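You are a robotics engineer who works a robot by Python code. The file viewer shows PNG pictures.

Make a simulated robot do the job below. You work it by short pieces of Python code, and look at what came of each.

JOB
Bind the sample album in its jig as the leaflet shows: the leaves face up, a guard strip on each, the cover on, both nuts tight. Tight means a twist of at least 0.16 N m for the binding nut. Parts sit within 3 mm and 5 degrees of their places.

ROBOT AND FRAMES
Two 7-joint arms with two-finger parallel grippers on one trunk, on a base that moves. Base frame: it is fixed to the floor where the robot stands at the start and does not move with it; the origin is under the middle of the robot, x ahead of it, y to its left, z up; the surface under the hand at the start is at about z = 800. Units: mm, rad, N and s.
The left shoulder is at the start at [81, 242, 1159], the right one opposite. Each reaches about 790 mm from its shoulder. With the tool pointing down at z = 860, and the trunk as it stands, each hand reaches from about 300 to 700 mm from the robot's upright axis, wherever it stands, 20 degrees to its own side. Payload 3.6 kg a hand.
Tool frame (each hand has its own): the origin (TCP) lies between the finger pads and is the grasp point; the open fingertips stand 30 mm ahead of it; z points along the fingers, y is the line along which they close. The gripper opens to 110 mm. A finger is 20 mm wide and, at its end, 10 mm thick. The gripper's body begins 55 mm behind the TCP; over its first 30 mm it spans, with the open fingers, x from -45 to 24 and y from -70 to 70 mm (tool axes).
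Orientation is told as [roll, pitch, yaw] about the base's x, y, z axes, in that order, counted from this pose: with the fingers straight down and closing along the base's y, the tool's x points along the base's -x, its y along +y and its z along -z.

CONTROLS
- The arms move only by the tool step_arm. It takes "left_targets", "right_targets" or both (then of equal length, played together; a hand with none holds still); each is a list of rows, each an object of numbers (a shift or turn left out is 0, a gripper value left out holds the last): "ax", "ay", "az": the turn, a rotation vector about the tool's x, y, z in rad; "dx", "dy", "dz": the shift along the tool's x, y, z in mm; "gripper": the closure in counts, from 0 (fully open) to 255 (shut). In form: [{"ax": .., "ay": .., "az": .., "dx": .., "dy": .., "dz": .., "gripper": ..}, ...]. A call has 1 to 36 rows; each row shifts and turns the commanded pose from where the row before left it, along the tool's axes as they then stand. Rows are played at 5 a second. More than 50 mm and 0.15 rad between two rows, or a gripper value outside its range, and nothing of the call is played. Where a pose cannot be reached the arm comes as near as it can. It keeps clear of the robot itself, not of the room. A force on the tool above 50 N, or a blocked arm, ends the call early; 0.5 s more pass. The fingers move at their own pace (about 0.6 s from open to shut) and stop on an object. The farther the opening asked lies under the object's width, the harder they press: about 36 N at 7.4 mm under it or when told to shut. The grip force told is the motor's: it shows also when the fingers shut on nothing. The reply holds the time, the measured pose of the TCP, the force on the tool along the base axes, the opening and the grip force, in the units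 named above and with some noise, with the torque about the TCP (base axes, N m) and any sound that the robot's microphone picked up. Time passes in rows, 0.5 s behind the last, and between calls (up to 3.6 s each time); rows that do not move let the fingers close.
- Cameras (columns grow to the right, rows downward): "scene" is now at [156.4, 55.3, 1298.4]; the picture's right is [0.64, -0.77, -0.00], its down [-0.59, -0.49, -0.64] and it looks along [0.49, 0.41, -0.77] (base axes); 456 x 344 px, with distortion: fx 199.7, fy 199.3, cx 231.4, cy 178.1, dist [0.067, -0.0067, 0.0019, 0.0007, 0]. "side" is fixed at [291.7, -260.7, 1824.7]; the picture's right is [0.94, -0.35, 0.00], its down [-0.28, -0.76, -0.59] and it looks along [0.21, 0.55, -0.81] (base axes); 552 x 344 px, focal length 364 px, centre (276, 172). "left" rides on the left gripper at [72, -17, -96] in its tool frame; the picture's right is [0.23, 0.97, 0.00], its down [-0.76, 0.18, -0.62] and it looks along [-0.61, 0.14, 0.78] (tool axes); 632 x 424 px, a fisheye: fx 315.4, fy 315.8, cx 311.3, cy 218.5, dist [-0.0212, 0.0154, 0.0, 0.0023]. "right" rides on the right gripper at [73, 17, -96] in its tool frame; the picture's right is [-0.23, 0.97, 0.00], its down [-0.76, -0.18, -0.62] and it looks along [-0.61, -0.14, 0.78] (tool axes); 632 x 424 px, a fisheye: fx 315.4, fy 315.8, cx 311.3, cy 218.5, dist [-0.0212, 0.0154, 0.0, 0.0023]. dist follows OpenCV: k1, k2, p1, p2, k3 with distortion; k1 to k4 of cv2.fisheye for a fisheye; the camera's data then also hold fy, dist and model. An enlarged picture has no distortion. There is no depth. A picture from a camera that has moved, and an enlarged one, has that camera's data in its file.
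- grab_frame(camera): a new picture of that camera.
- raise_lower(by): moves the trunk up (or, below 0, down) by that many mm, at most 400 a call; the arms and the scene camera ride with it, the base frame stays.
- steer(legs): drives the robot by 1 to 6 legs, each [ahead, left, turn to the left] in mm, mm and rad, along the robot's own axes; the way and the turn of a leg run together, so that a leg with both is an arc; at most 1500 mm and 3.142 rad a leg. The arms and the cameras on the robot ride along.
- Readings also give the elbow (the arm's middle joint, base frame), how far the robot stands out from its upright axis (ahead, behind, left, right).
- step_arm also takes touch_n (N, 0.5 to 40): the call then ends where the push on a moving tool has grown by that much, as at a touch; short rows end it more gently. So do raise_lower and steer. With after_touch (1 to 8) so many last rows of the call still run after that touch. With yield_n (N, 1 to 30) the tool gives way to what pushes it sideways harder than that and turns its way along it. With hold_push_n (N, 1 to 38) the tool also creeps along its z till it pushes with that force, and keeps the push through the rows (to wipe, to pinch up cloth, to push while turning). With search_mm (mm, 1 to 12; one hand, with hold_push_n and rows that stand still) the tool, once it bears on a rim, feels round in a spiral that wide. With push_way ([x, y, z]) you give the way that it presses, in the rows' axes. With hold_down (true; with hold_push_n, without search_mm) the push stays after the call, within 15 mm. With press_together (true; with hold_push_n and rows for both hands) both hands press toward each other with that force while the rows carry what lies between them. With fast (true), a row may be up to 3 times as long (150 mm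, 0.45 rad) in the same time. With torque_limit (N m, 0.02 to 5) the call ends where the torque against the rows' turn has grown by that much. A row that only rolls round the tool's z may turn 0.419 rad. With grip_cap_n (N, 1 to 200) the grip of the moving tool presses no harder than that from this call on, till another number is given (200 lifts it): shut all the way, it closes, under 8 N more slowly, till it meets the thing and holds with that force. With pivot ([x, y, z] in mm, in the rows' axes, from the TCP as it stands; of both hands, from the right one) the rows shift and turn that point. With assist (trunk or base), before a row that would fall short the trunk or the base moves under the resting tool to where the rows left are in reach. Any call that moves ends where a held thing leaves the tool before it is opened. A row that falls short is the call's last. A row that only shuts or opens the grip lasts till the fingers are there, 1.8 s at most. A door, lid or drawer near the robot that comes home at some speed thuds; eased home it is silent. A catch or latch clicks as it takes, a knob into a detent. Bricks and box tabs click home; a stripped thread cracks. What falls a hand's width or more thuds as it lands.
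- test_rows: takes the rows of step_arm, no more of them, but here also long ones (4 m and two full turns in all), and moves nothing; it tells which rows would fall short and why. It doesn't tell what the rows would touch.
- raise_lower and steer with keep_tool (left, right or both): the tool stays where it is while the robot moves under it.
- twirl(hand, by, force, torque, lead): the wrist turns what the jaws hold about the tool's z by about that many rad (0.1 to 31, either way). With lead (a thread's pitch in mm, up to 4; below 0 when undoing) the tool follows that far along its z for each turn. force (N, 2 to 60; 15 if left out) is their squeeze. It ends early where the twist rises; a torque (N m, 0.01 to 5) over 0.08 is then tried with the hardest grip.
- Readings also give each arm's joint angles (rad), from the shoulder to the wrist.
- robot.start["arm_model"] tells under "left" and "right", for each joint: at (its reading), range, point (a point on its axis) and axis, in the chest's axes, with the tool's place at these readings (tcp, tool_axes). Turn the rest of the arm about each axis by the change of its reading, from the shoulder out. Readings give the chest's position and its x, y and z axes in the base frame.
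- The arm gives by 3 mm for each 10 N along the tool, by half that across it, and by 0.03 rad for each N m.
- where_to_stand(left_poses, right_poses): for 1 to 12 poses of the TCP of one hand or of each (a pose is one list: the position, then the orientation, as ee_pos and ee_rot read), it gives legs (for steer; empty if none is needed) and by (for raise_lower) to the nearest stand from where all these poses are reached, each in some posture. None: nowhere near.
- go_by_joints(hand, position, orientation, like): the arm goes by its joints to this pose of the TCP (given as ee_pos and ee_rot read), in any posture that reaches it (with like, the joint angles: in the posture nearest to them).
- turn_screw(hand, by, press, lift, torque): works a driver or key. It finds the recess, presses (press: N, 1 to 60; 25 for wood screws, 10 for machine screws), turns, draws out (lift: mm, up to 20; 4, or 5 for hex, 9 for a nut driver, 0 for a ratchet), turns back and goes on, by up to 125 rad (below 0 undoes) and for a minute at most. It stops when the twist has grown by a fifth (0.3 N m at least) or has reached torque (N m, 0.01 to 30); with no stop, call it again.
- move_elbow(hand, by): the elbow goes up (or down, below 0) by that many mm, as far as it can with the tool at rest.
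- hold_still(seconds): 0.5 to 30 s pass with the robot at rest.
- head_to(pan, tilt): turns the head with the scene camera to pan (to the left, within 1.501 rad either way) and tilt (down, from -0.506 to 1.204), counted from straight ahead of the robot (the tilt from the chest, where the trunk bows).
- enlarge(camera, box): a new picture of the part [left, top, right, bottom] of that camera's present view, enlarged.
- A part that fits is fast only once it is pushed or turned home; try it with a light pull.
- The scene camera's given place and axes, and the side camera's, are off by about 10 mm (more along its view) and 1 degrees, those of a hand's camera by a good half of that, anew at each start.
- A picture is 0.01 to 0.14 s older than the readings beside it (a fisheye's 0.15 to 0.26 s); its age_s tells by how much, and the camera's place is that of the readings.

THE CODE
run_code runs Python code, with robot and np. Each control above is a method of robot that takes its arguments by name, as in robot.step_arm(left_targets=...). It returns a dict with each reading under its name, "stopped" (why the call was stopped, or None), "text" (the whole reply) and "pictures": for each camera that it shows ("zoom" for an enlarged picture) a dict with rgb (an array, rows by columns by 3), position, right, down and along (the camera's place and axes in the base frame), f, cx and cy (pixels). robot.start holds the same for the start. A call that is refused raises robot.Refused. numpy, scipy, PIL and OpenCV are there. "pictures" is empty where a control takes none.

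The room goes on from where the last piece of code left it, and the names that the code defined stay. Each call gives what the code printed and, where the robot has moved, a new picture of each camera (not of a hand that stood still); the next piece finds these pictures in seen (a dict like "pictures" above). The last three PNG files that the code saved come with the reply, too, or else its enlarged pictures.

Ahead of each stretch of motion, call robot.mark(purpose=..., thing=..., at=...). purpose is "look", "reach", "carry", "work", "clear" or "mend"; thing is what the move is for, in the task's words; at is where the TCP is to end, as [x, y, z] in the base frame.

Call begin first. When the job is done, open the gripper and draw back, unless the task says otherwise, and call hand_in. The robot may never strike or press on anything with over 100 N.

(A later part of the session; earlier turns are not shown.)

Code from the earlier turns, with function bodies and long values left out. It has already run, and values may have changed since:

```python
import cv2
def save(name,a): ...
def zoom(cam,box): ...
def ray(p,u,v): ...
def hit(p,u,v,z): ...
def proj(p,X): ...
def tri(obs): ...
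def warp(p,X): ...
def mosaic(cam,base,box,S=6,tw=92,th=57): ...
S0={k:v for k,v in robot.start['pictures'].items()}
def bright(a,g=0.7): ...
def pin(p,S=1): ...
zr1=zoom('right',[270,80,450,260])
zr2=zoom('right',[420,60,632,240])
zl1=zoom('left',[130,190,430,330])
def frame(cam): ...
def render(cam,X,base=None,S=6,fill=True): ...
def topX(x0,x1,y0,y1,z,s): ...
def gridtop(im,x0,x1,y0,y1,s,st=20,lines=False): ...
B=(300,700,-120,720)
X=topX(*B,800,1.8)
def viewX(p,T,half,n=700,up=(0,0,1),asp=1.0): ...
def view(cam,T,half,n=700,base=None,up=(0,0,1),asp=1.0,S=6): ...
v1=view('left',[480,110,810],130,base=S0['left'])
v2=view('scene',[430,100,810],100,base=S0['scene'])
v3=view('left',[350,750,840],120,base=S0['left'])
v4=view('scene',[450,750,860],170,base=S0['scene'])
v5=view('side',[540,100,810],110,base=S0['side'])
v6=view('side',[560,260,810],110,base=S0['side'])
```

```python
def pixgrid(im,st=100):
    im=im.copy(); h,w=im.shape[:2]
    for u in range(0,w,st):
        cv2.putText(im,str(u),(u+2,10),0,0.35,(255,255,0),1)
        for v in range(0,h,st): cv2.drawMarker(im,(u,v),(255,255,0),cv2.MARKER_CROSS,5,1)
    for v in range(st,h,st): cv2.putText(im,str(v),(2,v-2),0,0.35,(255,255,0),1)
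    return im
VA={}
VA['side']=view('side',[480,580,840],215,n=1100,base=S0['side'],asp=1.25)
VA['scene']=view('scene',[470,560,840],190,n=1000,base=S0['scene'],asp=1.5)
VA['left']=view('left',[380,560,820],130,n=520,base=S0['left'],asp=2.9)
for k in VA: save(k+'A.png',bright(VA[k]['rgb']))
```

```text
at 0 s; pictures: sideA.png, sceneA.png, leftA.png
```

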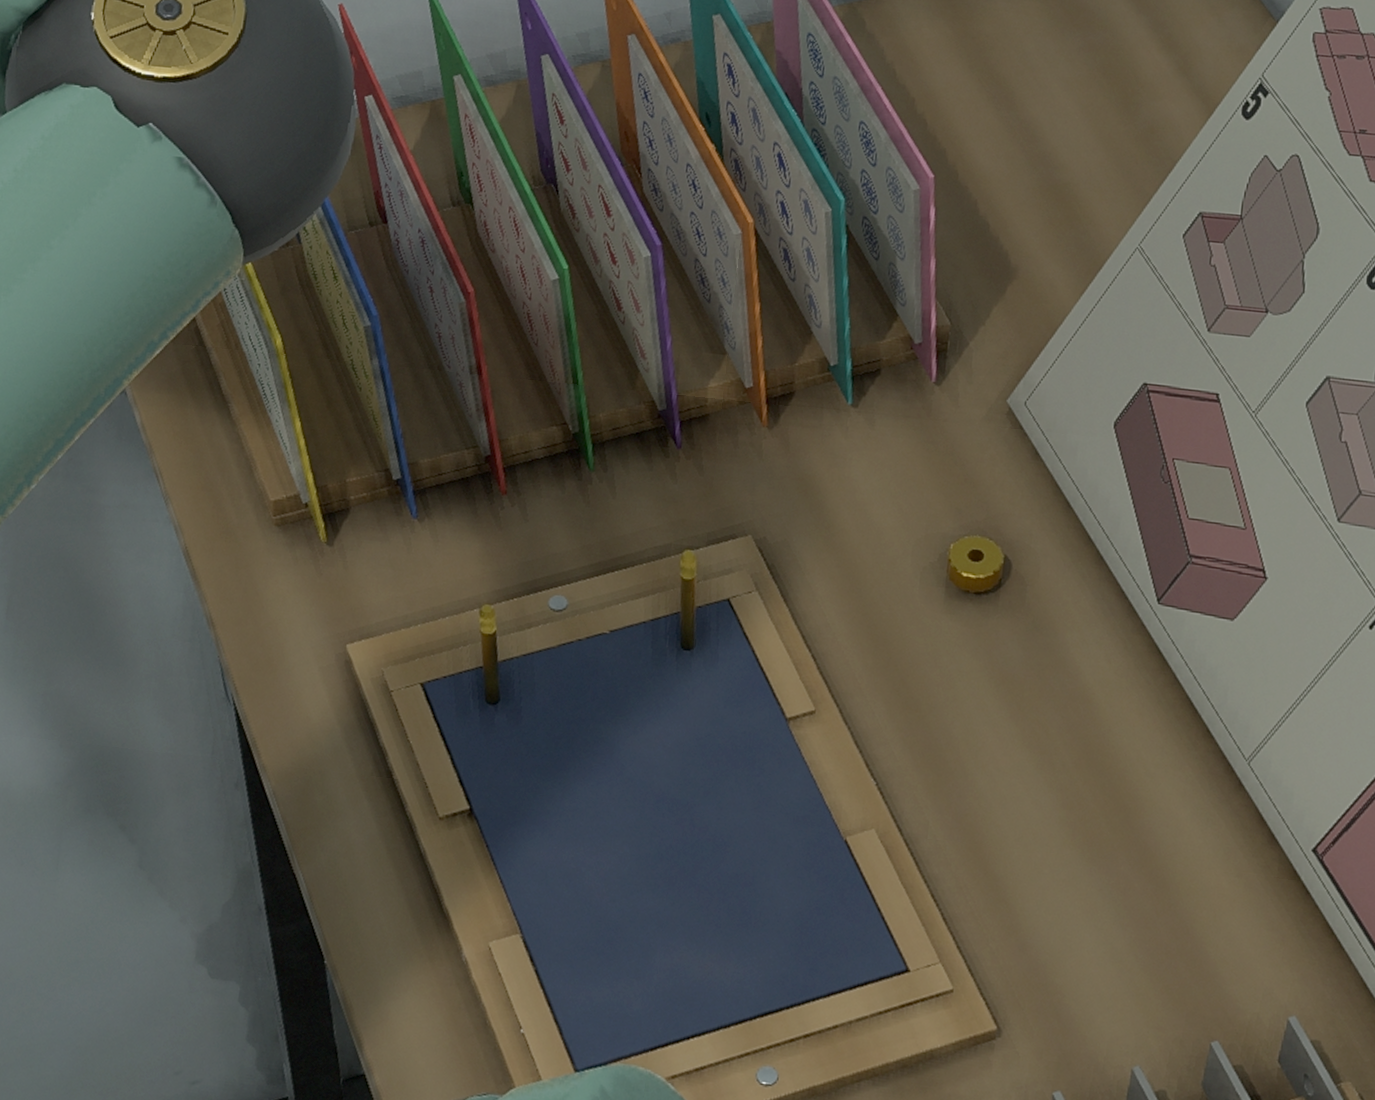

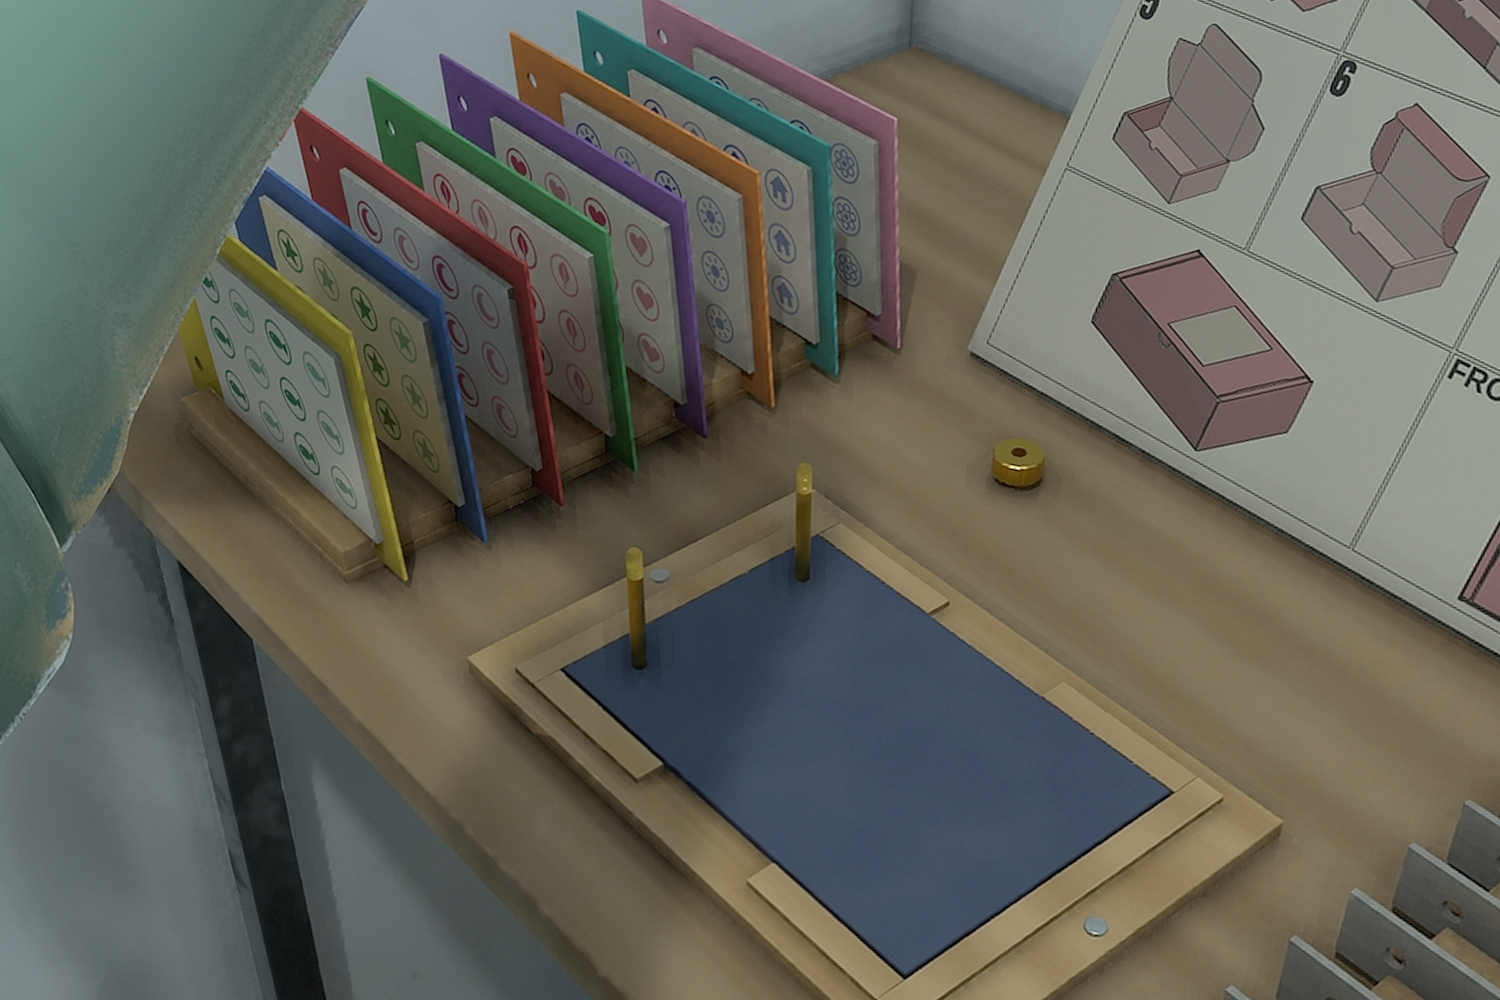

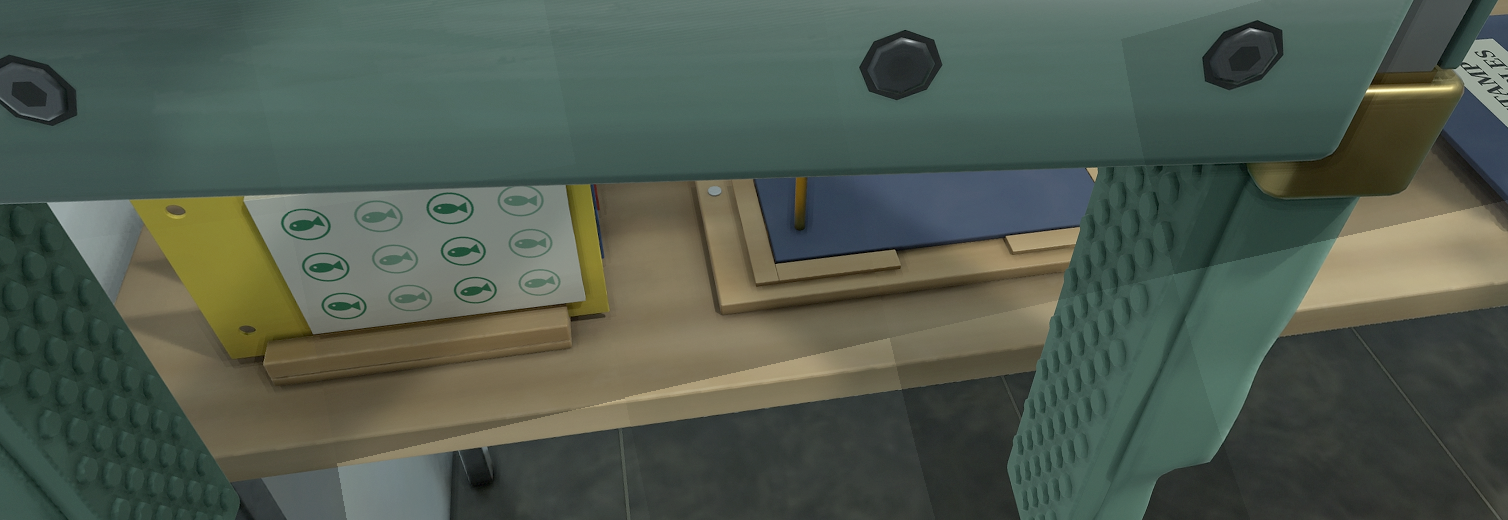

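```python
from scipy.optimize import least_squares
from scipy.spatial.transform import Rotation as Rot
OBS=[]  # (cam, name, ray in nominal base axes)
def addv(cam,p,d):
    for n,(u,v) in d.items(): OBS.append((cam,n,ray(p,u,v)))
def addtop(cam,d):
    for n,(u,v) in d.items():
        X=np.array([700-v/1.8,720-u/1.8,800.]); r=X-S0[cam]['position']; OBS.append((cam,n,r/np.linalg.norm(r)))
addv('side',VA['side'],dict(nutA=(976,555),tipN=(488,609),tipF=(688,554),baseN=(492,699),baseF=(688,645),scrL=(558,603),scrR=(767,1076),bcNL=(423,684),bcFL=(729,600),bcFR=(908,970),jNL=(347,648),jFL=(751,536),jFR=(996,1028),r1=(468,809),r2=(814,712),r3=(490,942),lf=(1008,402),
  yT=(282,341),bT=(376,308),rT=(471,289),gT=(566,265),vT=(660,244),oT=(752,221),tT=(843,202),pT=(932,175),
  yB=(324,541),bB=(415,517),rB=(504,492),gB=(591,470),vB=(679,446),oB=(765,425),tB=(851,404),pB=(934,381),rL=(341,6)))
addv('scene',VA['scene'],dict(nutA=(1019,452),tipN=(634,551),tipF=(805,467),baseN=(639,664),baseF=(803,577),scrL=(659,576),scrR=(1096,926),bcNL=(563,669),bcFL=(820,537),bcFR=(1172,793),bcNR=(905,975),jNL=(469,660),jFR=(1281,821),r1=(662,765),r2=(948,602),r3=(748,881),lf=(969,350),
  yT=(351,332),bT=(442,298),rT=(527,265),gT=(608,232),vT=(685,201),oT=(758,170),tT=(829,144),pT=(897,119),
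  yB=(406,581),bB=(486,541),rB=(562,504),gB=(635,470),vB=(705,437),oB=(773,407),tB=(837,376),pB=(899,349),rL=(300,108),yH1=(198,363)))
addv('left',VA['left'],dict(baseN=(799,225),scrL=(714,191),bcNL=(776,261),jNL=(720,305),r1=(897,251),r3=(1008,252),yB=(608,312),yH1=(247,329),yH2=(176,211),yBL=(232,359)))
addv('left',v1,dict(cH1=(447,418),cH2=(579,333),cNL=(445,466),cNR=(650,324),cFR=(284,188),lNL=(384,361),lNR=(465,312),lFR=(270,235)))
addv('right',zr1,dict(cH1=(378,180),cH2=(150,246),cNL=(441,112),cNR=(75,219),cFR=(210,586),cFL=(486,526),lNL=(354,301),lNR=(221,337),lFR=(277,528),lFL=(392,502)))
addv('scene',v2,dict(cH1=(237,372),cH2=(518,389),cNL=(151,421),cNR=(598,446),lNL=(302,251),lNR=(472,261)))
addv('side',v5,dict(cFL=(301,128),cFR=(553,407),lFL=(310,256),lFR=(411,370)))
addtop('right',dict(nutA=(240,147),scrR=(649,416),bcFL=(242,340),bcFR=(590,302),bcNR=(615,535),jFR=(651,262),jNR=(686,571),r2=(360,306),r3=(501,571),lf=(113,90),baseF=(277,378),nutB=(1389,484),s1T=(724,442),s2T=(717,383),s3T=(710,323),s1H=(780,455),s4R=(948,297),s5R=(941,238),s6R=(934,179),s7R=(927,120),s7H2=(898,153)))
addtop('scene',dict(nutB=(1381,458),jNR=(697,558),s1T=(741,429),s2T=(733,373),s3T=(726,316),s4T=(719,260),s5T=(711,204),s6T=(704,148),s7T=(696,92),s8T=(689,36),s1H=(789,441),s1H2=(935,421)))
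addtop('side',dict(s2T=(715,420),s3T=(708,365),s4T=(701,309),s5T=(694,254),s6T=(687,199),s7T=(680,143),s8T=(673,88),s2R=(937,391),s3R=(930,336),s4R=(923,281),s5R=(916,225),s6R=(909,170),s7R=(902,115),s8R=(895,60)))
from collections import Counter
cnt=Counter(n for c,n,r in OBS); names=[n for n in cnt if cnt[n]>1]; cams=['side','scene','right','left']
def tri_r(os,ds):
    A=np.zeros((3,3));b=np.zeros(3)
    for o,d in zip(os,ds): M=np.eye(3)-np.outer(d,d);A+=M;b+=M@o
    return np.linalg.solve(A,b)
X0=np.array([tri_r([S0[c]['position'] for c,m,r in OBS if m==n],[r for c,m,r in OBS if m==n]) for n in names])
sig={'side':(7,.012),'scene':(7,.012),'right':(4,.007),'left':(4,.007)}
def res(x):
    C=x[:24].reshape(4,6);P=dict(zip(names,x[24:].reshape(-1,3)));out=[]
    Rs=[Rot.from_rotvec(c[3:]).as_matrix() for c in C]
    for c,n,r in OBS:
        if n not in P: continue
        i=cams.index(c); d=Rs[i]@r; w=P[n]-S0[c]['position']-C[i,:3]
        out+=list(np.cross(d,w)/0.5)
    for i,c in enumerate(cams): out+=list(C[i,:3]/sig[c][0])+list(C[i,3:]/sig[c][1])
    def same(ns,s=0.3):
        z=np.array([P[n][2] for n in ns]); return list((z-z.mean())/s)
    out+=same(['bcNL','bcFL','bcFR','bcNR','baseN','baseF'])+same(['cH1','cH2','cNL','cNR','cFL','cFR','lNL','lNR','lFL','lFR'])+same(['nutA','nutB'])+same(['jNL','jFL','jFR','jNR'])+same([k+'T' for k in 'ybrgvotp'])+same(['s%dT'%i for i in range(1,9)])
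    out+=list((P['tipN']-P['baseN'])[:2]/.5)+list((P['tipF']-P['baseF'])[:2]/.5)
    out.append((P['lf'][2]-801)/3)
    return np.array(out)
sol=least_squares(res,np.r_[np.zeros(24),X0.ravel()],loss='soft_l1')
C0=sol.x[:24].reshape(4,6);P0=dict(zip(names,sol.x[24:].reshape(-1,3)))
np.set_printoptions(precision=3,suppress=True,linewidth=160)
print(C0, np.sqrt(np.mean(sol.fun**2)))
for n in names: print(n,P0[n].round(1))
def cor(p,c):
    q=dict(p);R=Rot.from_rotvec(c[3:]).as_matrix();q['position']=p['position']+c[:3]
    for k in('right','down','along'): q[k]=R@p[k]
    return q
```

```text
Traceback (most recent call last):
  File "code8", line 46, in <module>
    sol=least_squares(res,np.r_[np.zeros(24),X0.ravel()],loss='soft_l1')
  File "code8", line 42, in res
    out+=same(['bcNL','bcFL','bcFR','bcNR','baseN','baseF'])+same(['cH1','cH2','cNL','cNR','cFL','cFR','lNL','lNR','lFL','lFR'])+same(['nutA','nutB'])+same(['jNL','jFL','jFR','jNR'])+same([k+'T' for k in 'ybrgvotp'])+same(['s%dT'%i for i in range(1,9)])
                                                                                                                                                       ~~~~^^^^^^^^^^^^^^^^^^^^^^^^^^^
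  File "code8", line 41, in same
    z=np.array([P[n][2] for n in ns]); return list((z-z.mean())/s)
                ~^^^
KeyError: 'jFL'
at 0 s; pictures: none, as the robot has not moved
```

```python
def res(x):
    C=x[:24].reshape(4,6);P=dict(zip(names,x[24:].reshape(-1,3)));out=[]
    Rs=[Rot.from_rotvec(c[3:]).as_matrix() for c in C]
    for c,n,r in OBS:
        if n not in P: continue
        i=cams.index(c); d=Rs[i]@r; w=P[n]-S0[c]['position']-C[i,:3]
        out+=list(np.cross(d,w)/0.5)
    for i,c in enumerate(cams): out+=list(C[i,:3]/sig[c][0])+list(C[i,3:]/sig[c][1])
    def same(ns,s=0.3):
        z=np.array([P[n][2] for n in ns if n in P]); return list((z-z.mean())/s)
    out+=same(['bcNL','bcFL','bcFR','bcNR','baseN','baseF'])+same(['cH1','cH2','cNL','cNR','cFL','cFR','lNL','lNR','lFL','lFR'])+same(['nutA','nutB'])+same(['jNL','jFL','jFR','jNR'])+same([k+'T' for k in 'ybrgvotp'])+same(['s%dT'%i for i in range(1,9)])
    out+=list((P['tipN']-P['baseN'])[:2]/.5)+list((P['tipF']-P['baseF'])[:2]/.5)
    out.append((P['lf'][2]-801)/3)
    return np.array(out)
sol=least_squares(res,np.r_[np.zeros(24),X0.ravel()],loss='soft_l1',x_scale='jac')
C0=sol.x[:24].reshape(4,6);P0=dict(zip(names,sol.x[24:].reshape(-1,3)))
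np.set_printoptions(precision=3,suppress=True,linewidth=160)
print(C0, np.sqrt(np.mean(sol.fun**2)))
a=P0['bcNL']-P0['bcNR']+P0['bcFL']-P0['bcFR']; psi=np.arctan2(-a[0],a[1]); print(np.degrees(psi))
Rt=Rot.from_euler('z',psi).as_matrix()
for n in names: print(n,P0[n].round(1),'  uv',(Rt.T@(P0[n]-[*P0['baseN'][:2],0])).round(1))
def cor(p,c):
    q=dict(p);R=Rot.from_rotvec(c[3:]).as_matrix();q['position']=p['position']+c[:3]
    for k in('right','down','along'): q[k]=R@p[k]
    return q
```

```text
[[ 4.943  6.041 -5.188 -0.009  0.002 -0.012]
 [-7.574 -1.89   3.287  0.007  0.002 -0.016]
 [ 2.578  0.39  -3.637 -0.007 -0.009  0.001]
 [-2.025 -1.358  0.12  -0.001  0.007  0.   ]] 1.0404532618810753
6.653407533199289
nutA [605.9 559.3 812.6]   uv [201.4   2.6 812.6]
tipN [406.4 533.5 864.3]   uv [  0.2  -0.  864.3]
tipF [485.  542.4 864.1]   uv [ 79.4  -0.2 864.1]
baseN [406.2 533.5 810.6]   uv [  0.    0.  810.6]
baseF [485.  542.4 810.4]   uv [ 79.3  -0.2 810.4]
scrL [440.6 577.3 807.1]   uv [ 39.3  39.6 807.1]
scrR [467.6 348.5 807.5]   uv [  39.6 -190.8  807.5]
bcNL [381.4 547.  810.4]   uv [-23.1  16.3 810.4]
bcFL [505.3 560.5 810.4]   uv [101.6  15.4 810.4]
bcFR [526.8 377.8 810.4]   uv [ 101.8 -168.5  810.4]
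jNL [356.6 576.  805.1]   uv [-44.3  48.  805.1]
jFR [552.4 350.4 805.2]   uv [ 124.1 -198.8  805.2]
r1 [386.7 484.5 809.9]   uv [-25.  -46.4 809.9]
r2 [524.4 500.5 809.3]   uv [113.6 -46.4 809.3]
r3 [384.1 426.2 807.6]   uv [ -34.4 -104.   807.6]
lf [646.2 644.  803. ]   uv [251.2  82.  803. ]
yT [349.8 631.1 922.8]   uv [-44.6 103.6 922.8]
bT [387.3 637.5 922.8]   uv [ -6.7 105.5 922.8]
rT [424.1 640.3 922.8]   uv [ 30.2 104.1 922.8]
gT [461.7 645.  922.8]   uv [ 68.1 104.3 922.8]
vT [499.  648.6 922.8]   uv [105.6 103.6 922.8]
oT [536.5 653.3 922.9]   uv [143.4 104.  922.9]
tT [573.4 656.  922.8]   uv [180.3 102.4 922.8]
pT [611.2 661.2 922.8]   uv [218.4 103.1 922.8]
yB [356.4 631.9 804.6]   uv [-38.  103.5 804.6]
bB [394.  635.9 805.7]   uv [ -0.2 103.1 805.7]
rB [431.6 641.2 805.3]   uv [ 37.8 104.  805.3]
gB [468.4 644.4 805.9]   uv [ 74.7 103.  805.9]
vB [506.6 650.1 804.7]   uv [113.3 104.2 804.7]
oB [544.  653.5 804.4]   uv [150.8 103.3 804.4]
tB [581.6 657.5 804.4]   uv [188.6 102.9 804.4]
pB [619.2 662.3 803.4]   uv [226.5 103.3 803.4]
rL [403.6 813.4 922.1]   uv [ 29.9 278.4 922.1]
bcNR [402.6 363.8 810.4]   uv [ -23.2 -168.1  810.4]
yH1 [334.6 793.2 825.9]   uv [-40.9 266.3 825.9]
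cH1 [409.8 127.8 814.4]   uv [ -43.4 -403.4  814.4]
cH2 [415.8  48.4 814.4]   uv [ -46.6 -482.9  814.4]
cNL [391.3 149.1 814.2]   uv [ -59.3 -380.   814.2]
cNR [400.9  24.9 814.4]   uv [ -64.1 -504.5  814.4]
cFR [584.1  38.8 814.4]   uv [ 119.5 -512.   814.4]
lNL [452.5 115.7 814.5]   uv [  -2.4 -420.3  814.5]
lNR [456.7  66.2 814.4]   uv [  -4.  -469.9  814.4]
lFR [555.6  73.8 814.4]   uv [  95.2 -473.9  814.4]
cFL [575.2 162.1 814.3]   uv [ 124.9 -388.4  814.3]
lFL [552.1 123.5 814.4]   uv [  97.4 -424.1  814.4]
jNR [385.2 330.1 805.1]   uv [ -44.4 -199.6  805.1]
nutB [429.8 -48.  812.6]   uv [ -43.9 -580.3  812.6]
s1T [439.2 290.2 833.3]   uv [   4.7 -245.4  833.3]
s2T [468.6 293.8 833.3]   uv [  34.2 -245.2  833.3]
s3T [498.1 297.1 833.4]   uv [  64.  -245.4  833.4]
s1H [441.3 271.9 818.3]   uv [   4.5 -263.9  818.3]
s4R [553.6 198.2 782.1]   uv [ 107.6 -350.1  782.1]
s5R [583.6 200.7 787.2]   uv [ 137.7 -351.1  787.2]
s6R [612.8 203.  792.2]   uv [ 166.9 -352.1  792.2]
s7R [641.9 205.6 796.4]   uv [ 196.2 -353.   796.4]
s4T [527.7 300.3 833.3]   uv [  93.7 -245.6  833.3]
s5T [557.  303.9 833.3]   uv [ 123.2 -245.5  833.3]
s6T [586.2 307.1 833.3]   uv [ 152.6 -245.7  833.3]
s7T [615.9 310.7 833.3]   uv [ 182.5 -245.5  833.3]
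s8T [645.2 314.  833.3]   uv [ 211.9 -245.7  833.3]
at 0 s; pictures: none, as the robot has not moved
```

```python
CS={c:cor(S0[c],C0[i]) for i,c in enumerate(cams)}
O=np.array([*P0['baseN'][:2],0.])
def W(u,v,z): return O+Rt@np.array([u,v,z],float)
def UV(X): return (np.asarray(X)-O)@Rt
U_,V_,Z_=Rt.T
def planeX(o,e1,e2,r1,r2,s):
    a=np.arange(r1[0],r1[1],np.sign(r1[1]-r1[0])/s); b=np.arange(r2[0],r2[1],np.sign(r2[1]-r2[0])/s)
    A,Bb=np.meshgrid(a,b); return o+A[...,None]*e1+Bb[...,None]*e2
print('corner',UV(hit(cor(VA['scene'],C0[1]),912,47,800.5)),UV(hit(CS['side'],165+755/6,55+63/6,800.5)))
print('edge',UV(hit(cor(VA['scene'],C0[1]),np.array([125,600]),np.array([470,985]),800.5)),UV(hit(cor(VA['side'],C0[0]),np.array([135,372]),np.array([400,1090]),800.5)))
# strip 1 face from the scene camera, yellow leaf from the left camera, posts
X=planeX(W(3.2,0,0),V_,Z_,(-235,-375),(840,795),10); a=render('scene',X,CS['scene'])
X=planeX(W(0,0,0),U_,Z_,(-15,15),(872,805),10); 
p1=view('scene',W(0,0,855),15,n=450,base=CS['scene']); p2=view('side',W(0,0,855),15,n=450,base=CS['side']); p3=view('right',W(80,0,855),15,n=450,base=CS['right'])
save('a.png',bright(np.vstack([a[:450,:1350],np.hstack([p1['rgb'],p2['rgb'],p3['rgb']])])))
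e2=np.array(-0.058*U_+Z_);e2/=np.linalg.norm(e2)
X=planeX(W(-39,0,804),V_,e2,(290,95),(125,-5),7); save('b.png',bright(render('left',X,CS['left'])))
X=planeX(W(0,0,814.4),V_,U_,(-370,-520),(-20,-75),9); a=render('right',X,CS['right'])
X=planeX(W(0,0,812.6),V_,U_,(-555,-605),(-20,-70),9); b=render('right',X,CS['right'])
b2=view('left',W(-44,-580,806),25,n=450,base=CS['left'])['rgb'];b3=view('scene',W(201,2,806),25,n=450,base=CS['scene'])['rgb']
save('c.png',bright(np.vstack([a[:,:1350],np.hstack([b[:450,:450],b2,b3])])))
```

```text
corner [460.083 343.593 800.5  ] [463.706 341.794 800.5  ]
edge [[ -88.792  248.79   800.5  ]
 [ -93.772 -103.52   800.5  ]] [[ -90.114  209.673  800.5  ]
 [ -91.631 -144.737  800.5  ]]
at 0 s; pictures: a.png, b.png, c.png
```

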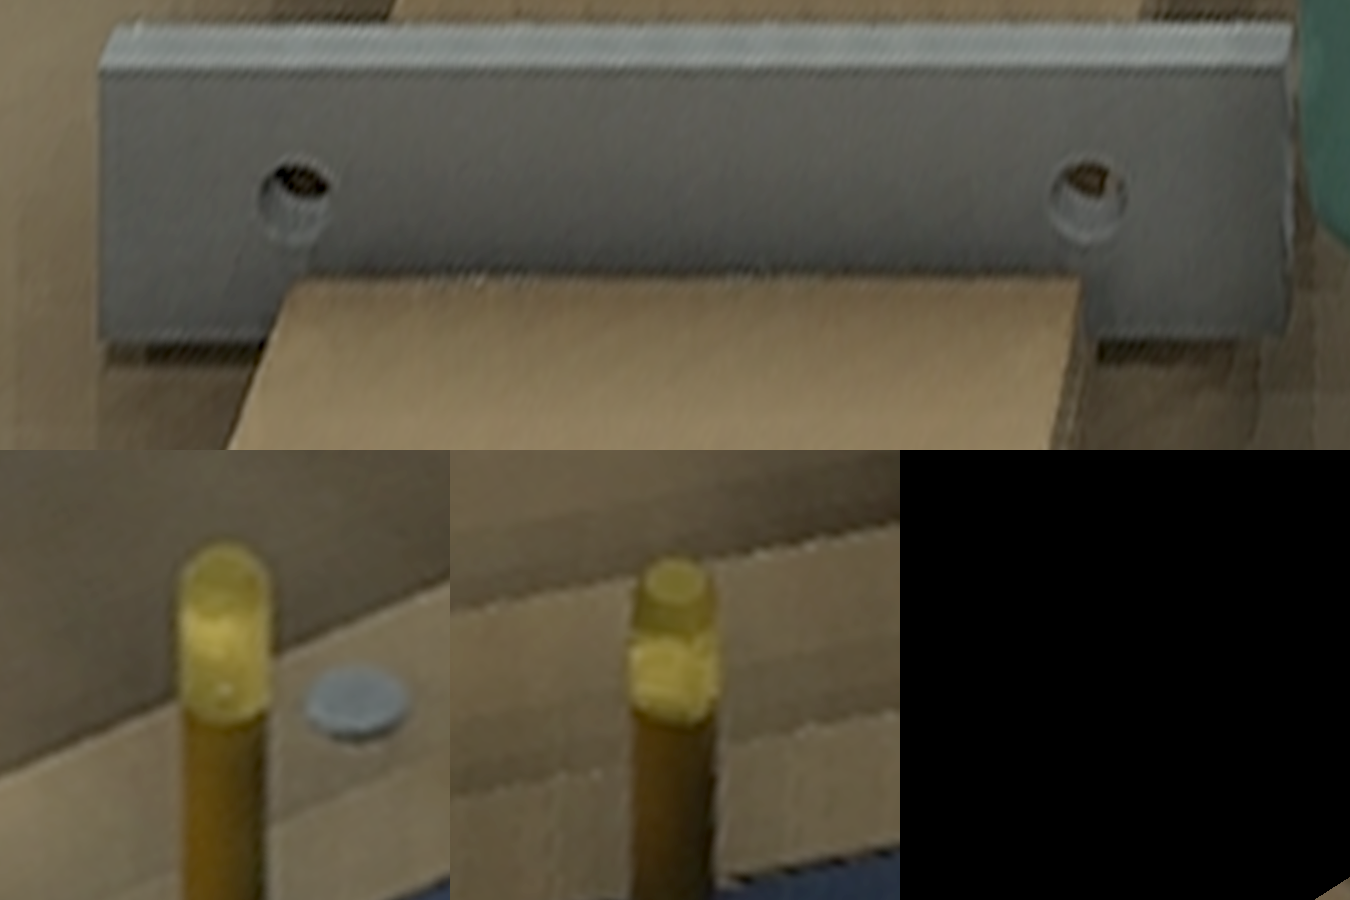

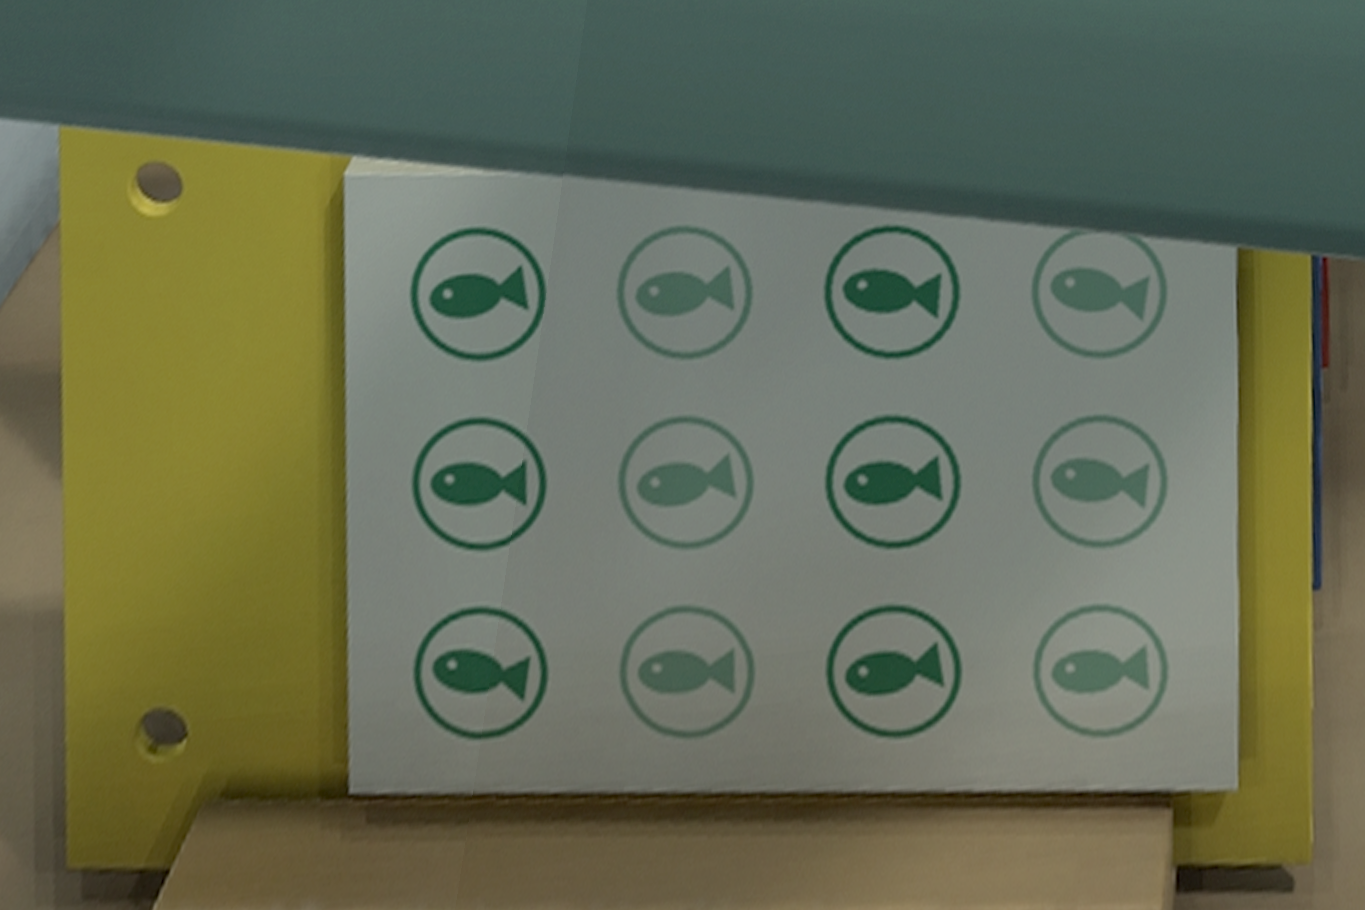

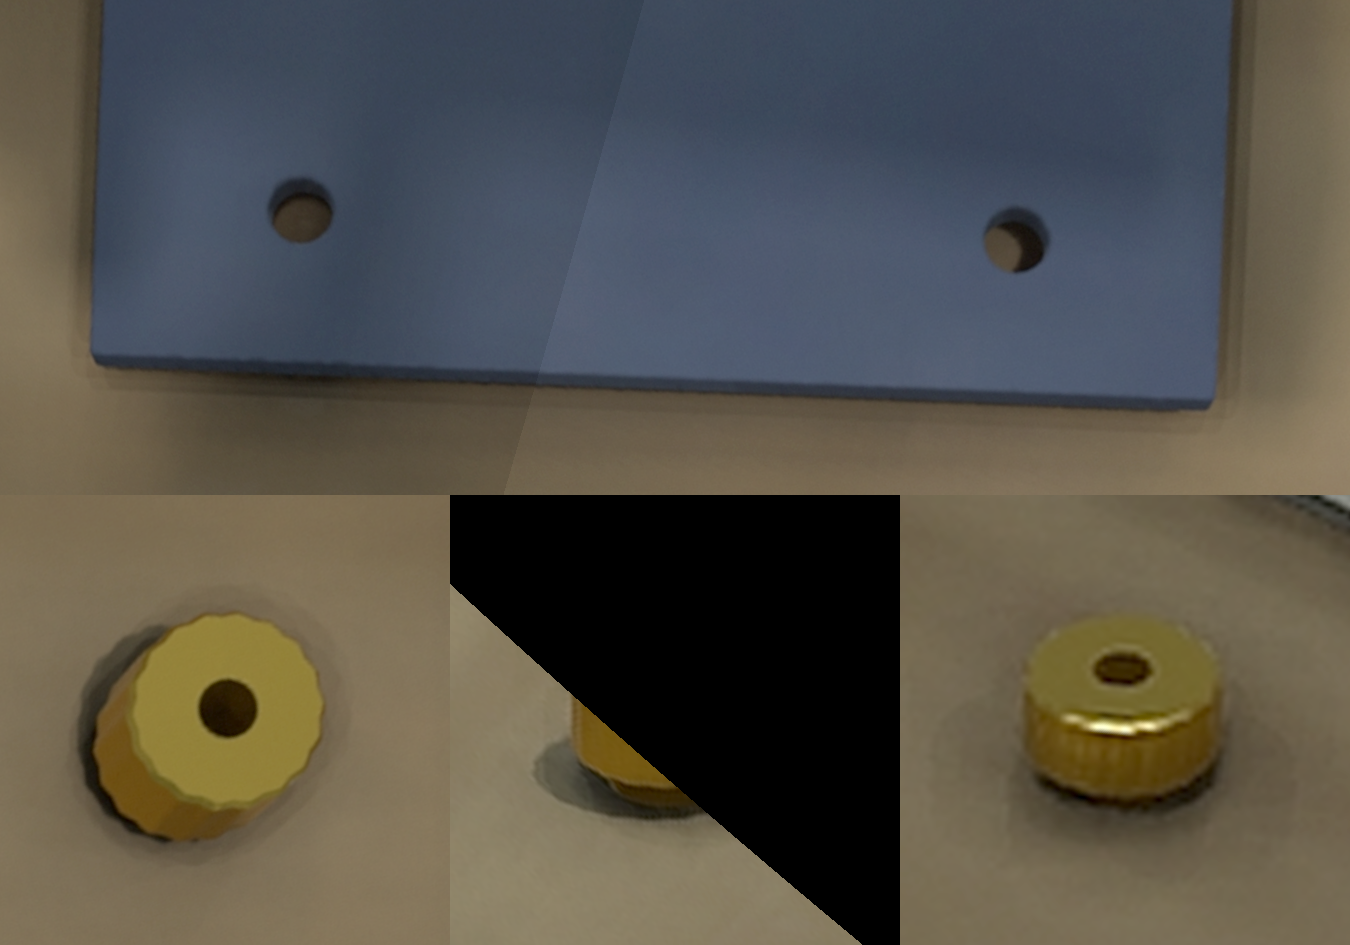

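```python
AM=robot.start['arm_model']
R0=np.diag([-1.,1,-1])
def rpy2R(r): return Rot.from_euler('xyz',r).as_matrix()@R0
def R2rpy(R): return Rot.from_matrix(R@R0.T).as_euler('xyz')
def rv(a): return Rot.from_rotvec(a).as_matrix()
def rod(k,t):
    K=np.array([[0,-k[2],k[1]],[k[2],0,-k[0]],[-k[1],k[0],0]]);return np.eye(3)+np.sin(t)*K+(1-np.cos(t))*K@K
ARM={h:dict(at=np.array(AM[h]['at']),rng=np.array(AM[h]['range']),pt=np.array(AM[h]['point']),ax=np.array(AM[h]['axis'])/np.linalg.norm(AM[h]['axis'],axis=1,keepdims=True),tcp=np.array(AM[h]['tcp']),R=np.array(AM[h]['tool_axes']).T) for h in('left','right')}
def fk(h,q):
    A=ARM[h];R=np.eye(3);t=np.zeros(3);ps=[];ax=[]
    for i in range(7):
        ps.append(R@A['pt'][i]+t);ax.append(R@A['ax'][i])
        Ri=rod(A['ax'][i],q[i]-A['at'][i]); t=t+R@(A['pt'][i]-Ri@A['pt'][i]);R=R@Ri
    return R@A['tcp']+t,R@A['R'],np.array(ps),np.array(ax)
def ik(h,p,R,q,it=60,center=0.0):
    A=ARM[h];q=np.array(q,float);lo,hi=A['rng'].T;mid=(lo+hi)/2;hr=(hi-lo)/2
    for k in range(it):
        pp,RR,ps,ax=fk(h,q)
        e=np.r_[(p-pp)/300,Rot.from_matrix(R@RR.T).as_rotvec()]
        J=np.vstack([np.cross(ax,pp-ps).T/300,ax.T])
        Jp=J.T@np.linalg.inv(J@J.T+1e-3*np.eye(6))
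        dq=Jp@e
        if center and k<it-8: 
            x=(q-mid)/hr; dq+=(np.eye(7)-np.linalg.pinv(J)@J)@(-center*x**3)
        elif np.linalg.norm(e)<1e-4: break
        n=np.abs(dq).max()
        if n>0.4: dq*=0.4/n
        q=np.clip(q+dq,lo+.02,hi-.02)
    pp,RR,ps,ax=fk(h,q)
    e=np.r_[(p-pp)/300,Rot.from_matrix(R@RR.T).as_rotvec()]
    return q,np.linalg.norm(e),ps
ch0=np.array(robot.start['chest position']);chR0=np.array(robot.start['chest axes']).T
print(ch0+chR0@fk('right',robot.start['right_joint angles'])[0])
def toolR(z,y):
    z=np.array(z,float);z/=np.linalg.norm(z);y=np.array(y,float);y-=z*(y@z);y/=np.linalg.norm(y);return np.stack([np.cross(y,z),y,z],1)
d2r=np.pi/180
def P_leafpick(u,al,zt=895):
    z=np.cos(al*d2r)*V_-np.sin(al*d2r)*Z_; return W(u,104+28,zt)-30*z,toolR(z,U_)
def P_leafplace(al,th,zh,zt=895):
    Rl=rod(U_,-th*d2r); z=Rl@(np.cos(al*d2r)*V_-np.sin(al*d2r)*U_); R=toolR(z,Rl@-Z_)
    return W(0,0,zh)+Rl@(-138*V_+(zt-824)*U_)-30*z,R
def P_strippick(u,ph):
    z=np.sin(ph*d2r)*V_-np.cos(ph*d2r)*Z_; return W(u,-365+14,822)-30*z,toolR(z,U_)
def P_stripplace(ph,th,zh):
    zf=np.sin(ph*d2r)*U_+np.cos(ph*d2r)*V_; Rl=rod(np.cross(Z_,zf),th*d2r); z=Rl@zf
    return W(-6,-3,zh)-30*z,toolR(z,Rl@-Z_)
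PS=dict(lp1=P_leafpick(-43,20),lp8=P_leafpick(220,25),lpl=P_leafplace(20,15,850),sp1=P_strippick(5,50),sp8=P_strippick(215,50),spl=P_stripplace(50,8,858))
for k,(p,R) in PS.items(): print(k,p.round(),R2rpy(R), 'wrist',(p-190*R[:,2]).round())
r=robot.where_to_stand(right_poses=[[*map(float,p),*map(float,R2rpy(R))] for p,R in PS.values()]);print(r['text'])
for k,(p,R) in PS.items():
    r=robot.where_to_stand(right_poses=[[*map(float,p),*map(float,R2rpy(R))]]);print(k,r['text'])
```

```text
[ 341.377   60.673 1041.996]
lp1 [351. 632. 905.] [ 0.     1.222 -1.455] wrist [372. 454. 970.]
lp8 [613. 663. 908.] [-0.     1.134 -1.455] wrist [632. 492. 988.]
lpl [505. 383. 893.] [-1.324 -0.089 -2.687] wrist [590. 220. 939.]
sp1 [454. 163. 841.] [ 0.     0.873 -1.455] wrist [471.  18. 963.]
sp8 [663. 187. 841.] [ 0.     0.873 -1.455] wrist [680.  42. 963.]
spl [380. 508. 862.] [-1.431  0.     2.385] wrist [251. 371. 889.]
legs: [[75.0, 225.0, 0.0], [0.0, 0.0, 1.047]]
by: 0.0
lp1 legs: [[150.0, 300.0, 0.0]]
by: 0.0
lp8 legs: [[225.0, 450.0, 0.0]]
by: 0.0
lpl legs: [[150.0, 150.0, 0.0]]
by: -100.0
sp1 legs: []
by: -100.0
sp8 legs: [[150.0, 75.0, 0.0]]
by: -100.0
spl legs: [[0.0, 225.0, 0.0]]
by: -100.0
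at 0 s; pictures: scene, side
```

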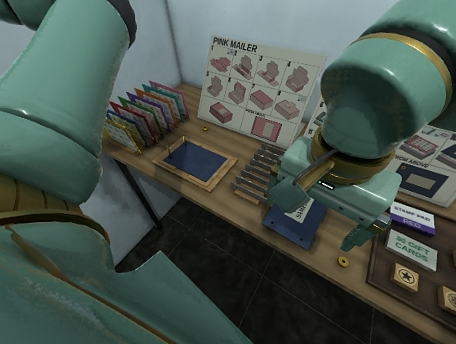

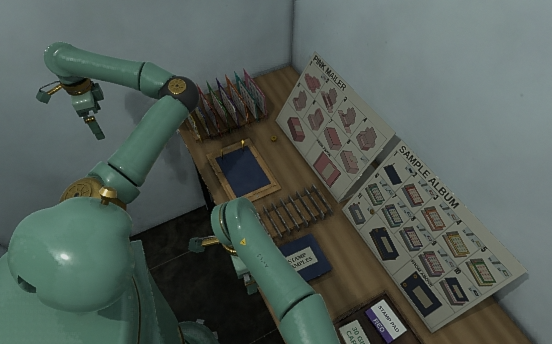

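```python
def chest_at(bx,by,hd,dz=0,chp=None,chR=None):
    chp=ch0 if chp is None else chp; chR=chR0 if chR is None else chR
    Rz=rod(Z_,hd); return np.array([bx,by,dz])+Rz@chp,Rz@chR
def margin(h,q): lo,hi=ARM[h]['rng'].T; return np.minimum(q-lo,hi-q)
rng=np.random.default_rng(0)
def allsol(h,p,R,ch,n=24):
    c,cR=ch; out=[]; lo,hi=ARM[h]['rng'].T
    for i in range(n):
        q,e,ps=ik(h,cR.T@(p-c),cR.T@R,rng.uniform(lo,hi)*0.8+0.2*(lo+hi)/2,it=50,center=0.3)
        if e<3e-3 and not any(np.abs(q-o[0]).max()<0.5 for o in out): out.append((q,ps@cR.T+c))
    return out
import time;t0=time.time()
for st in [(75,225,60),(30,280,40)]:
    ch=chest_at(st[0],st[1],st[2]*d2r); print(st)
    for k,(p,R) in PS.items():
        for q,ps in allsol('right',p,R,ch): print(' ',k,q.round(2),'m',margin('right',q).min().round(2),'elb',ps[3].round())
print(time.time()-t0)
```

```text
(75, 225, 60)
  lp1 [ 1.13  0.71 -1.58  2.14  2.67  0.97  1.1 ] m 0.19 elb [ 587.  265. 1012.]
  lp1 [ 0.95  0.7  -1.37  2.14  0.1  -0.94 -1.73] m 0.38 elb [572. 245. 979.]
  lp1 [ 0.07 -0.28 -0.18  2.14  0.72 -1.23  2.82] m 0.12 elb [245. 219. 859.]
  lp8 [ 1.64  0.92 -1.99  1.53 -1.75 -0.07  0.17] m 0.58 elb [ 630.  237. 1126.]
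  lp8 [ 1.09  0.92 -1.17  1.53 -1.76  0.35 -0.38] m 0.99 elb [ 614.  208. 1040.]
  lp8 [ 1.55  0.94 -1.85  1.53 -0.42  0.02 -1.27] m 0.72 elb [ 630.  230. 1111.]
  lp8 [ 0.64  0.52 -0.25  1.53  1.4  -0.99  2.84] m 0.16 elb [528. 229. 926.]
  lp8 [ 1.03  0.91 -1.07  1.53  1.54 -0.4   2.93] m 0.07 elb [ 609.  207. 1030.]
  lp8 [ 1.53  0.94 -1.82  1.53  2.22 -0.03  2.39] m 0.61 elb [ 630.  229. 1109.]
  lpl [ 0.51  1.64 -1.26  2.11  0.35  0.69 -1.3 ] m 0.4 elb [ 602.   26. 1154.]
  lpl [-0.15  1.68 -0.64  2.11 -2.29 -0.74  2.11] m 0.4 elb [ 609.   41. 1166.]
  lpl [-0.24  0.32  0.56  2.11  2.24 -1.66 -2.2 ] m 0.4 elb [374.  35. 881.]
  lpl [-0.48  0.72  0.39  2.11 -1.38  1.09 -0.01] m 0.4 elb [452. -34. 960.]
  sp1 [-0.28  1.88 -1.46  2.34  1.    1.16  2.12] m 0.17 elb [ 606.   49. 1218.]
  sp1 [-0.24  1.88 -1.49  2.34 -1.52 -1.15 -0.39] m 0.17 elb [ 605.   46. 1219.]
  sp1 [-1.06  0.05  0.88  2.34 -1.79  1.38 -1.87] m 0.1 elb [ 214.  -93. 1036.]
  sp1 [ 1.52  2.52 -2.49  2.34 -0.77  0.49 -2.2 ] m 0.05 elb [ 374. -134. 1190.]
  sp1 [-1.03  0.03  0.9   2.34  2.13 -1.42  2.08] m 0.12 elb [ 210.  -88. 1029.]
  sp1 [ 2.4   1.22  2.04  2.34 -1.36 -1.36 -0.36] m 0.17 elb [ 624.   88. 1200.]
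  sp8 [ 1.6   2.07 -2.19  1.77 -0.56  0.8  -2.15] m 0.38 elb [ 507.  -82. 1160.]
  sp8 [ 2.12  0.9   2.27  1.77 -1.17 -1.72  0.52] m 0.3 elb [ 634.  193. 1206.]
  sp8 [-0.73  0.65  0.92  1.77 -1.68  1.44 -1.77] m 0.42 elb [420. -79. 999.]
  sp8 [-0.64  0.6   0.95  1.77  2.25 -1.55  2.27] m 0.51 elb [413. -68. 979.]
  sp8 [ 1.99  2.24 -2.27  1.77  2.58 -1.    1.81] m 0.28 elb [ 466. -100. 1097.]
  sp8 [-0.23  1.97 -1.13  1.77 -1.86 -1.11  0.49] m 0.6 elb [ 607.   67. 1243.]
  spl [-0.23  0.06 -0.65  2.13 -1.14 -1.03 -0.09] m 0.38 elb [276.  84. 862.]
  spl [ 0.12  0.38 -1.04  2.13 -0.74 -1.64  0.25] m 0.38 elb [405. 128. 859.]
  spl [ 0.04  0.32 -0.94  2.13  1.43  1.51  2.43] m 0.38 elb [380. 114. 855.]
(30, 280, 40)
  lp1 [ 1.23  0.51 -1.63  1.97  0.13 -0.64 -1.8 ] m 0.55 elb [ 519.  209. 1015.]
  lp1 [ 0.22 -0.19 -0.38  1.97  0.91 -1.27  2.82] m 0.18 elb [234. 227. 856.]
  lp1 [ 1.5   0.46 -1.94  1.97  2.68  0.69  1.49] m 0.18 elb [ 535.  241. 1077.]
  lp8 [ 1.37  0.48 -1.46  1.08 -1.    0.49 -1.21] m 0.88 elb [ 532.  229. 1056.]
  lp8 [ 1.01  0.29 -0.62  1.08  1.68 -0.97  2.51] m 0.49 elb [479. 247. 972.]
  lp8 [ 1.78  0.35 -2.34  1.08 -2.19 -0.48  1.09] m 0.22 elb [ 535.  272. 1148.]
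  lpl [ 1.81  1.17 -2.43  1.83 -2.53 -0.86  2.54] m 0.14 elb [ 536.   24. 1145.]
  lpl [ 1.05  1.28 -1.48  1.83 -0.38  0.82 -0.6 ] m 0.69 elb [ 505.  -16. 1084.]
  lpl [ 0.2   0.93 -0.27  1.83 -1.27  1.17 -0.1 ] m 0.69 elb [431. -21. 966.]
  lpl [ 0.16  0.46  0.16  1.83  2.3  -1.76 -2.17] m 0.56 elb [360.  53. 881.]
  lpl [-1.11  2.17  0.33  1.83  0.47  1.01 -1.38] m 0.04 elb [ 551.   71. 1184.]
  lpl [ 0.6   1.22 -0.93  1.83 -0.68  0.88 -0.38] m 0.69 elb [ 484.  -27. 1048.]
  sp1 [ 1.31  1.95 -2.1   2.21 -0.56  0.48 -2.17] m 0.31 elb [ 370. -141. 1183.]
  sp1 [-0.79  0.58  0.71  2.21  2.12 -1.4   2.24] m 0.31 elb [ 220. -121.  998.]
  sp1 [ 1.6   2.04 -2.27  2.21  2.53 -0.58  1.53] m 0.29 elb [ 340. -153. 1157.]
  sp1 [ 2.07  0.65  2.44  2.21 -1.21 -1.54 -0.01] m 0.12 elb [ 556.  139. 1212.]
  sp1 [-0.31  2.   -0.92  2.21 -1.96 -0.72  0.  ] m 0.31 elb [ 487.  -35. 1248.]
  sp1 [-0.81  0.6   0.71  2.21 -1.8   1.36 -1.69] m 0.31 elb [ 223. -125. 1003.]
  sp1 [1.84 0.43 2.39 2.21 0.97 1.96 2.03] m 0.18 elb [ 555.  209. 1164.]
  sp1 [-0.49  2.07 -0.82  2.21  0.89  0.84  2.64] m 0.31 elb [ 504.   -8. 1250.]
  sp8 [-0.08  1.05  0.23  1.46  2.35 -1.45  2.16] m 0.51 elb [ 416.  -69. 1006.]
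  sp8 [ 1.78  0.38  2.28  1.46 -0.72 -2.08  0.99] m 0.28 elb [ 551.  223. 1149.]
  sp8 [ 0.35  1.51 -0.76  1.46 -0.72  0.98 -2.06] m 0.95 elb [ 468.  -74. 1123.]
  sp8 [-0.06  1.43 -0.25  1.46 -0.9   1.04 -1.97] m 1.03 elb [ 458.  -80. 1103.]
  sp8 [-0.88  2.15 -0.27  1.46 -2.05 -1.12  0.83] m 0.28 elb [ 538.   42. 1215.]
  spl [ 0.11  0.32 -0.98  2.09 -0.8  -1.15 -0.06] m 0.42 elb [293.  87. 854.]
  spl [-0.34 -0.2  -0.48  2.09 -0.91 -0.37 -0.86] m 0.2 elb [103. 123. 881.]
11.974147081375122
at 0 s; pictures: none, as the robot has not moved
```

```python
z=zoom('side',[0,20,330,344]); 
a=view('side',[80,150,1000],520,n=800,base=S0['side'],asp=1.3,S=3); save('a.png',bright(a['rgb']))
b=view('left',[0,250,400],600,n=700,base=S0['left'],asp=1.3,S=3,up=(1,0,0)); save('b.png',bright(b['rgb']))
c=view('scene',[120,150,700],500,n=700,base=S0['scene'],asp=1.3,S=3,up=(1,0,0)); save('c.png',bright(c['rgb']))
r=robot.test_rows(right_targets=[dict(dx=-50,dy=100,dz=0),dict(dx=-150,dy=400,dz=100)]);print(r.keys(),r['text'])
```

```text
dict_keys(['stopped', 'text', 'right hand would fall short', 'pictures']) right hand would fall short: row 2 (row 2: joint 2 at its end (1 is at the shoulder); short by 403.0 mm and 0.0 rad; no clear posture reaches the last pose from here; it does with the base 0.0 mm ahead and 450.0 to the left and the trunk moved by -150.0; with assist the robot looks for a place from which the rows are in reach)
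at 0 s; pictures: scene, side, a.png, b.png, c.png
```

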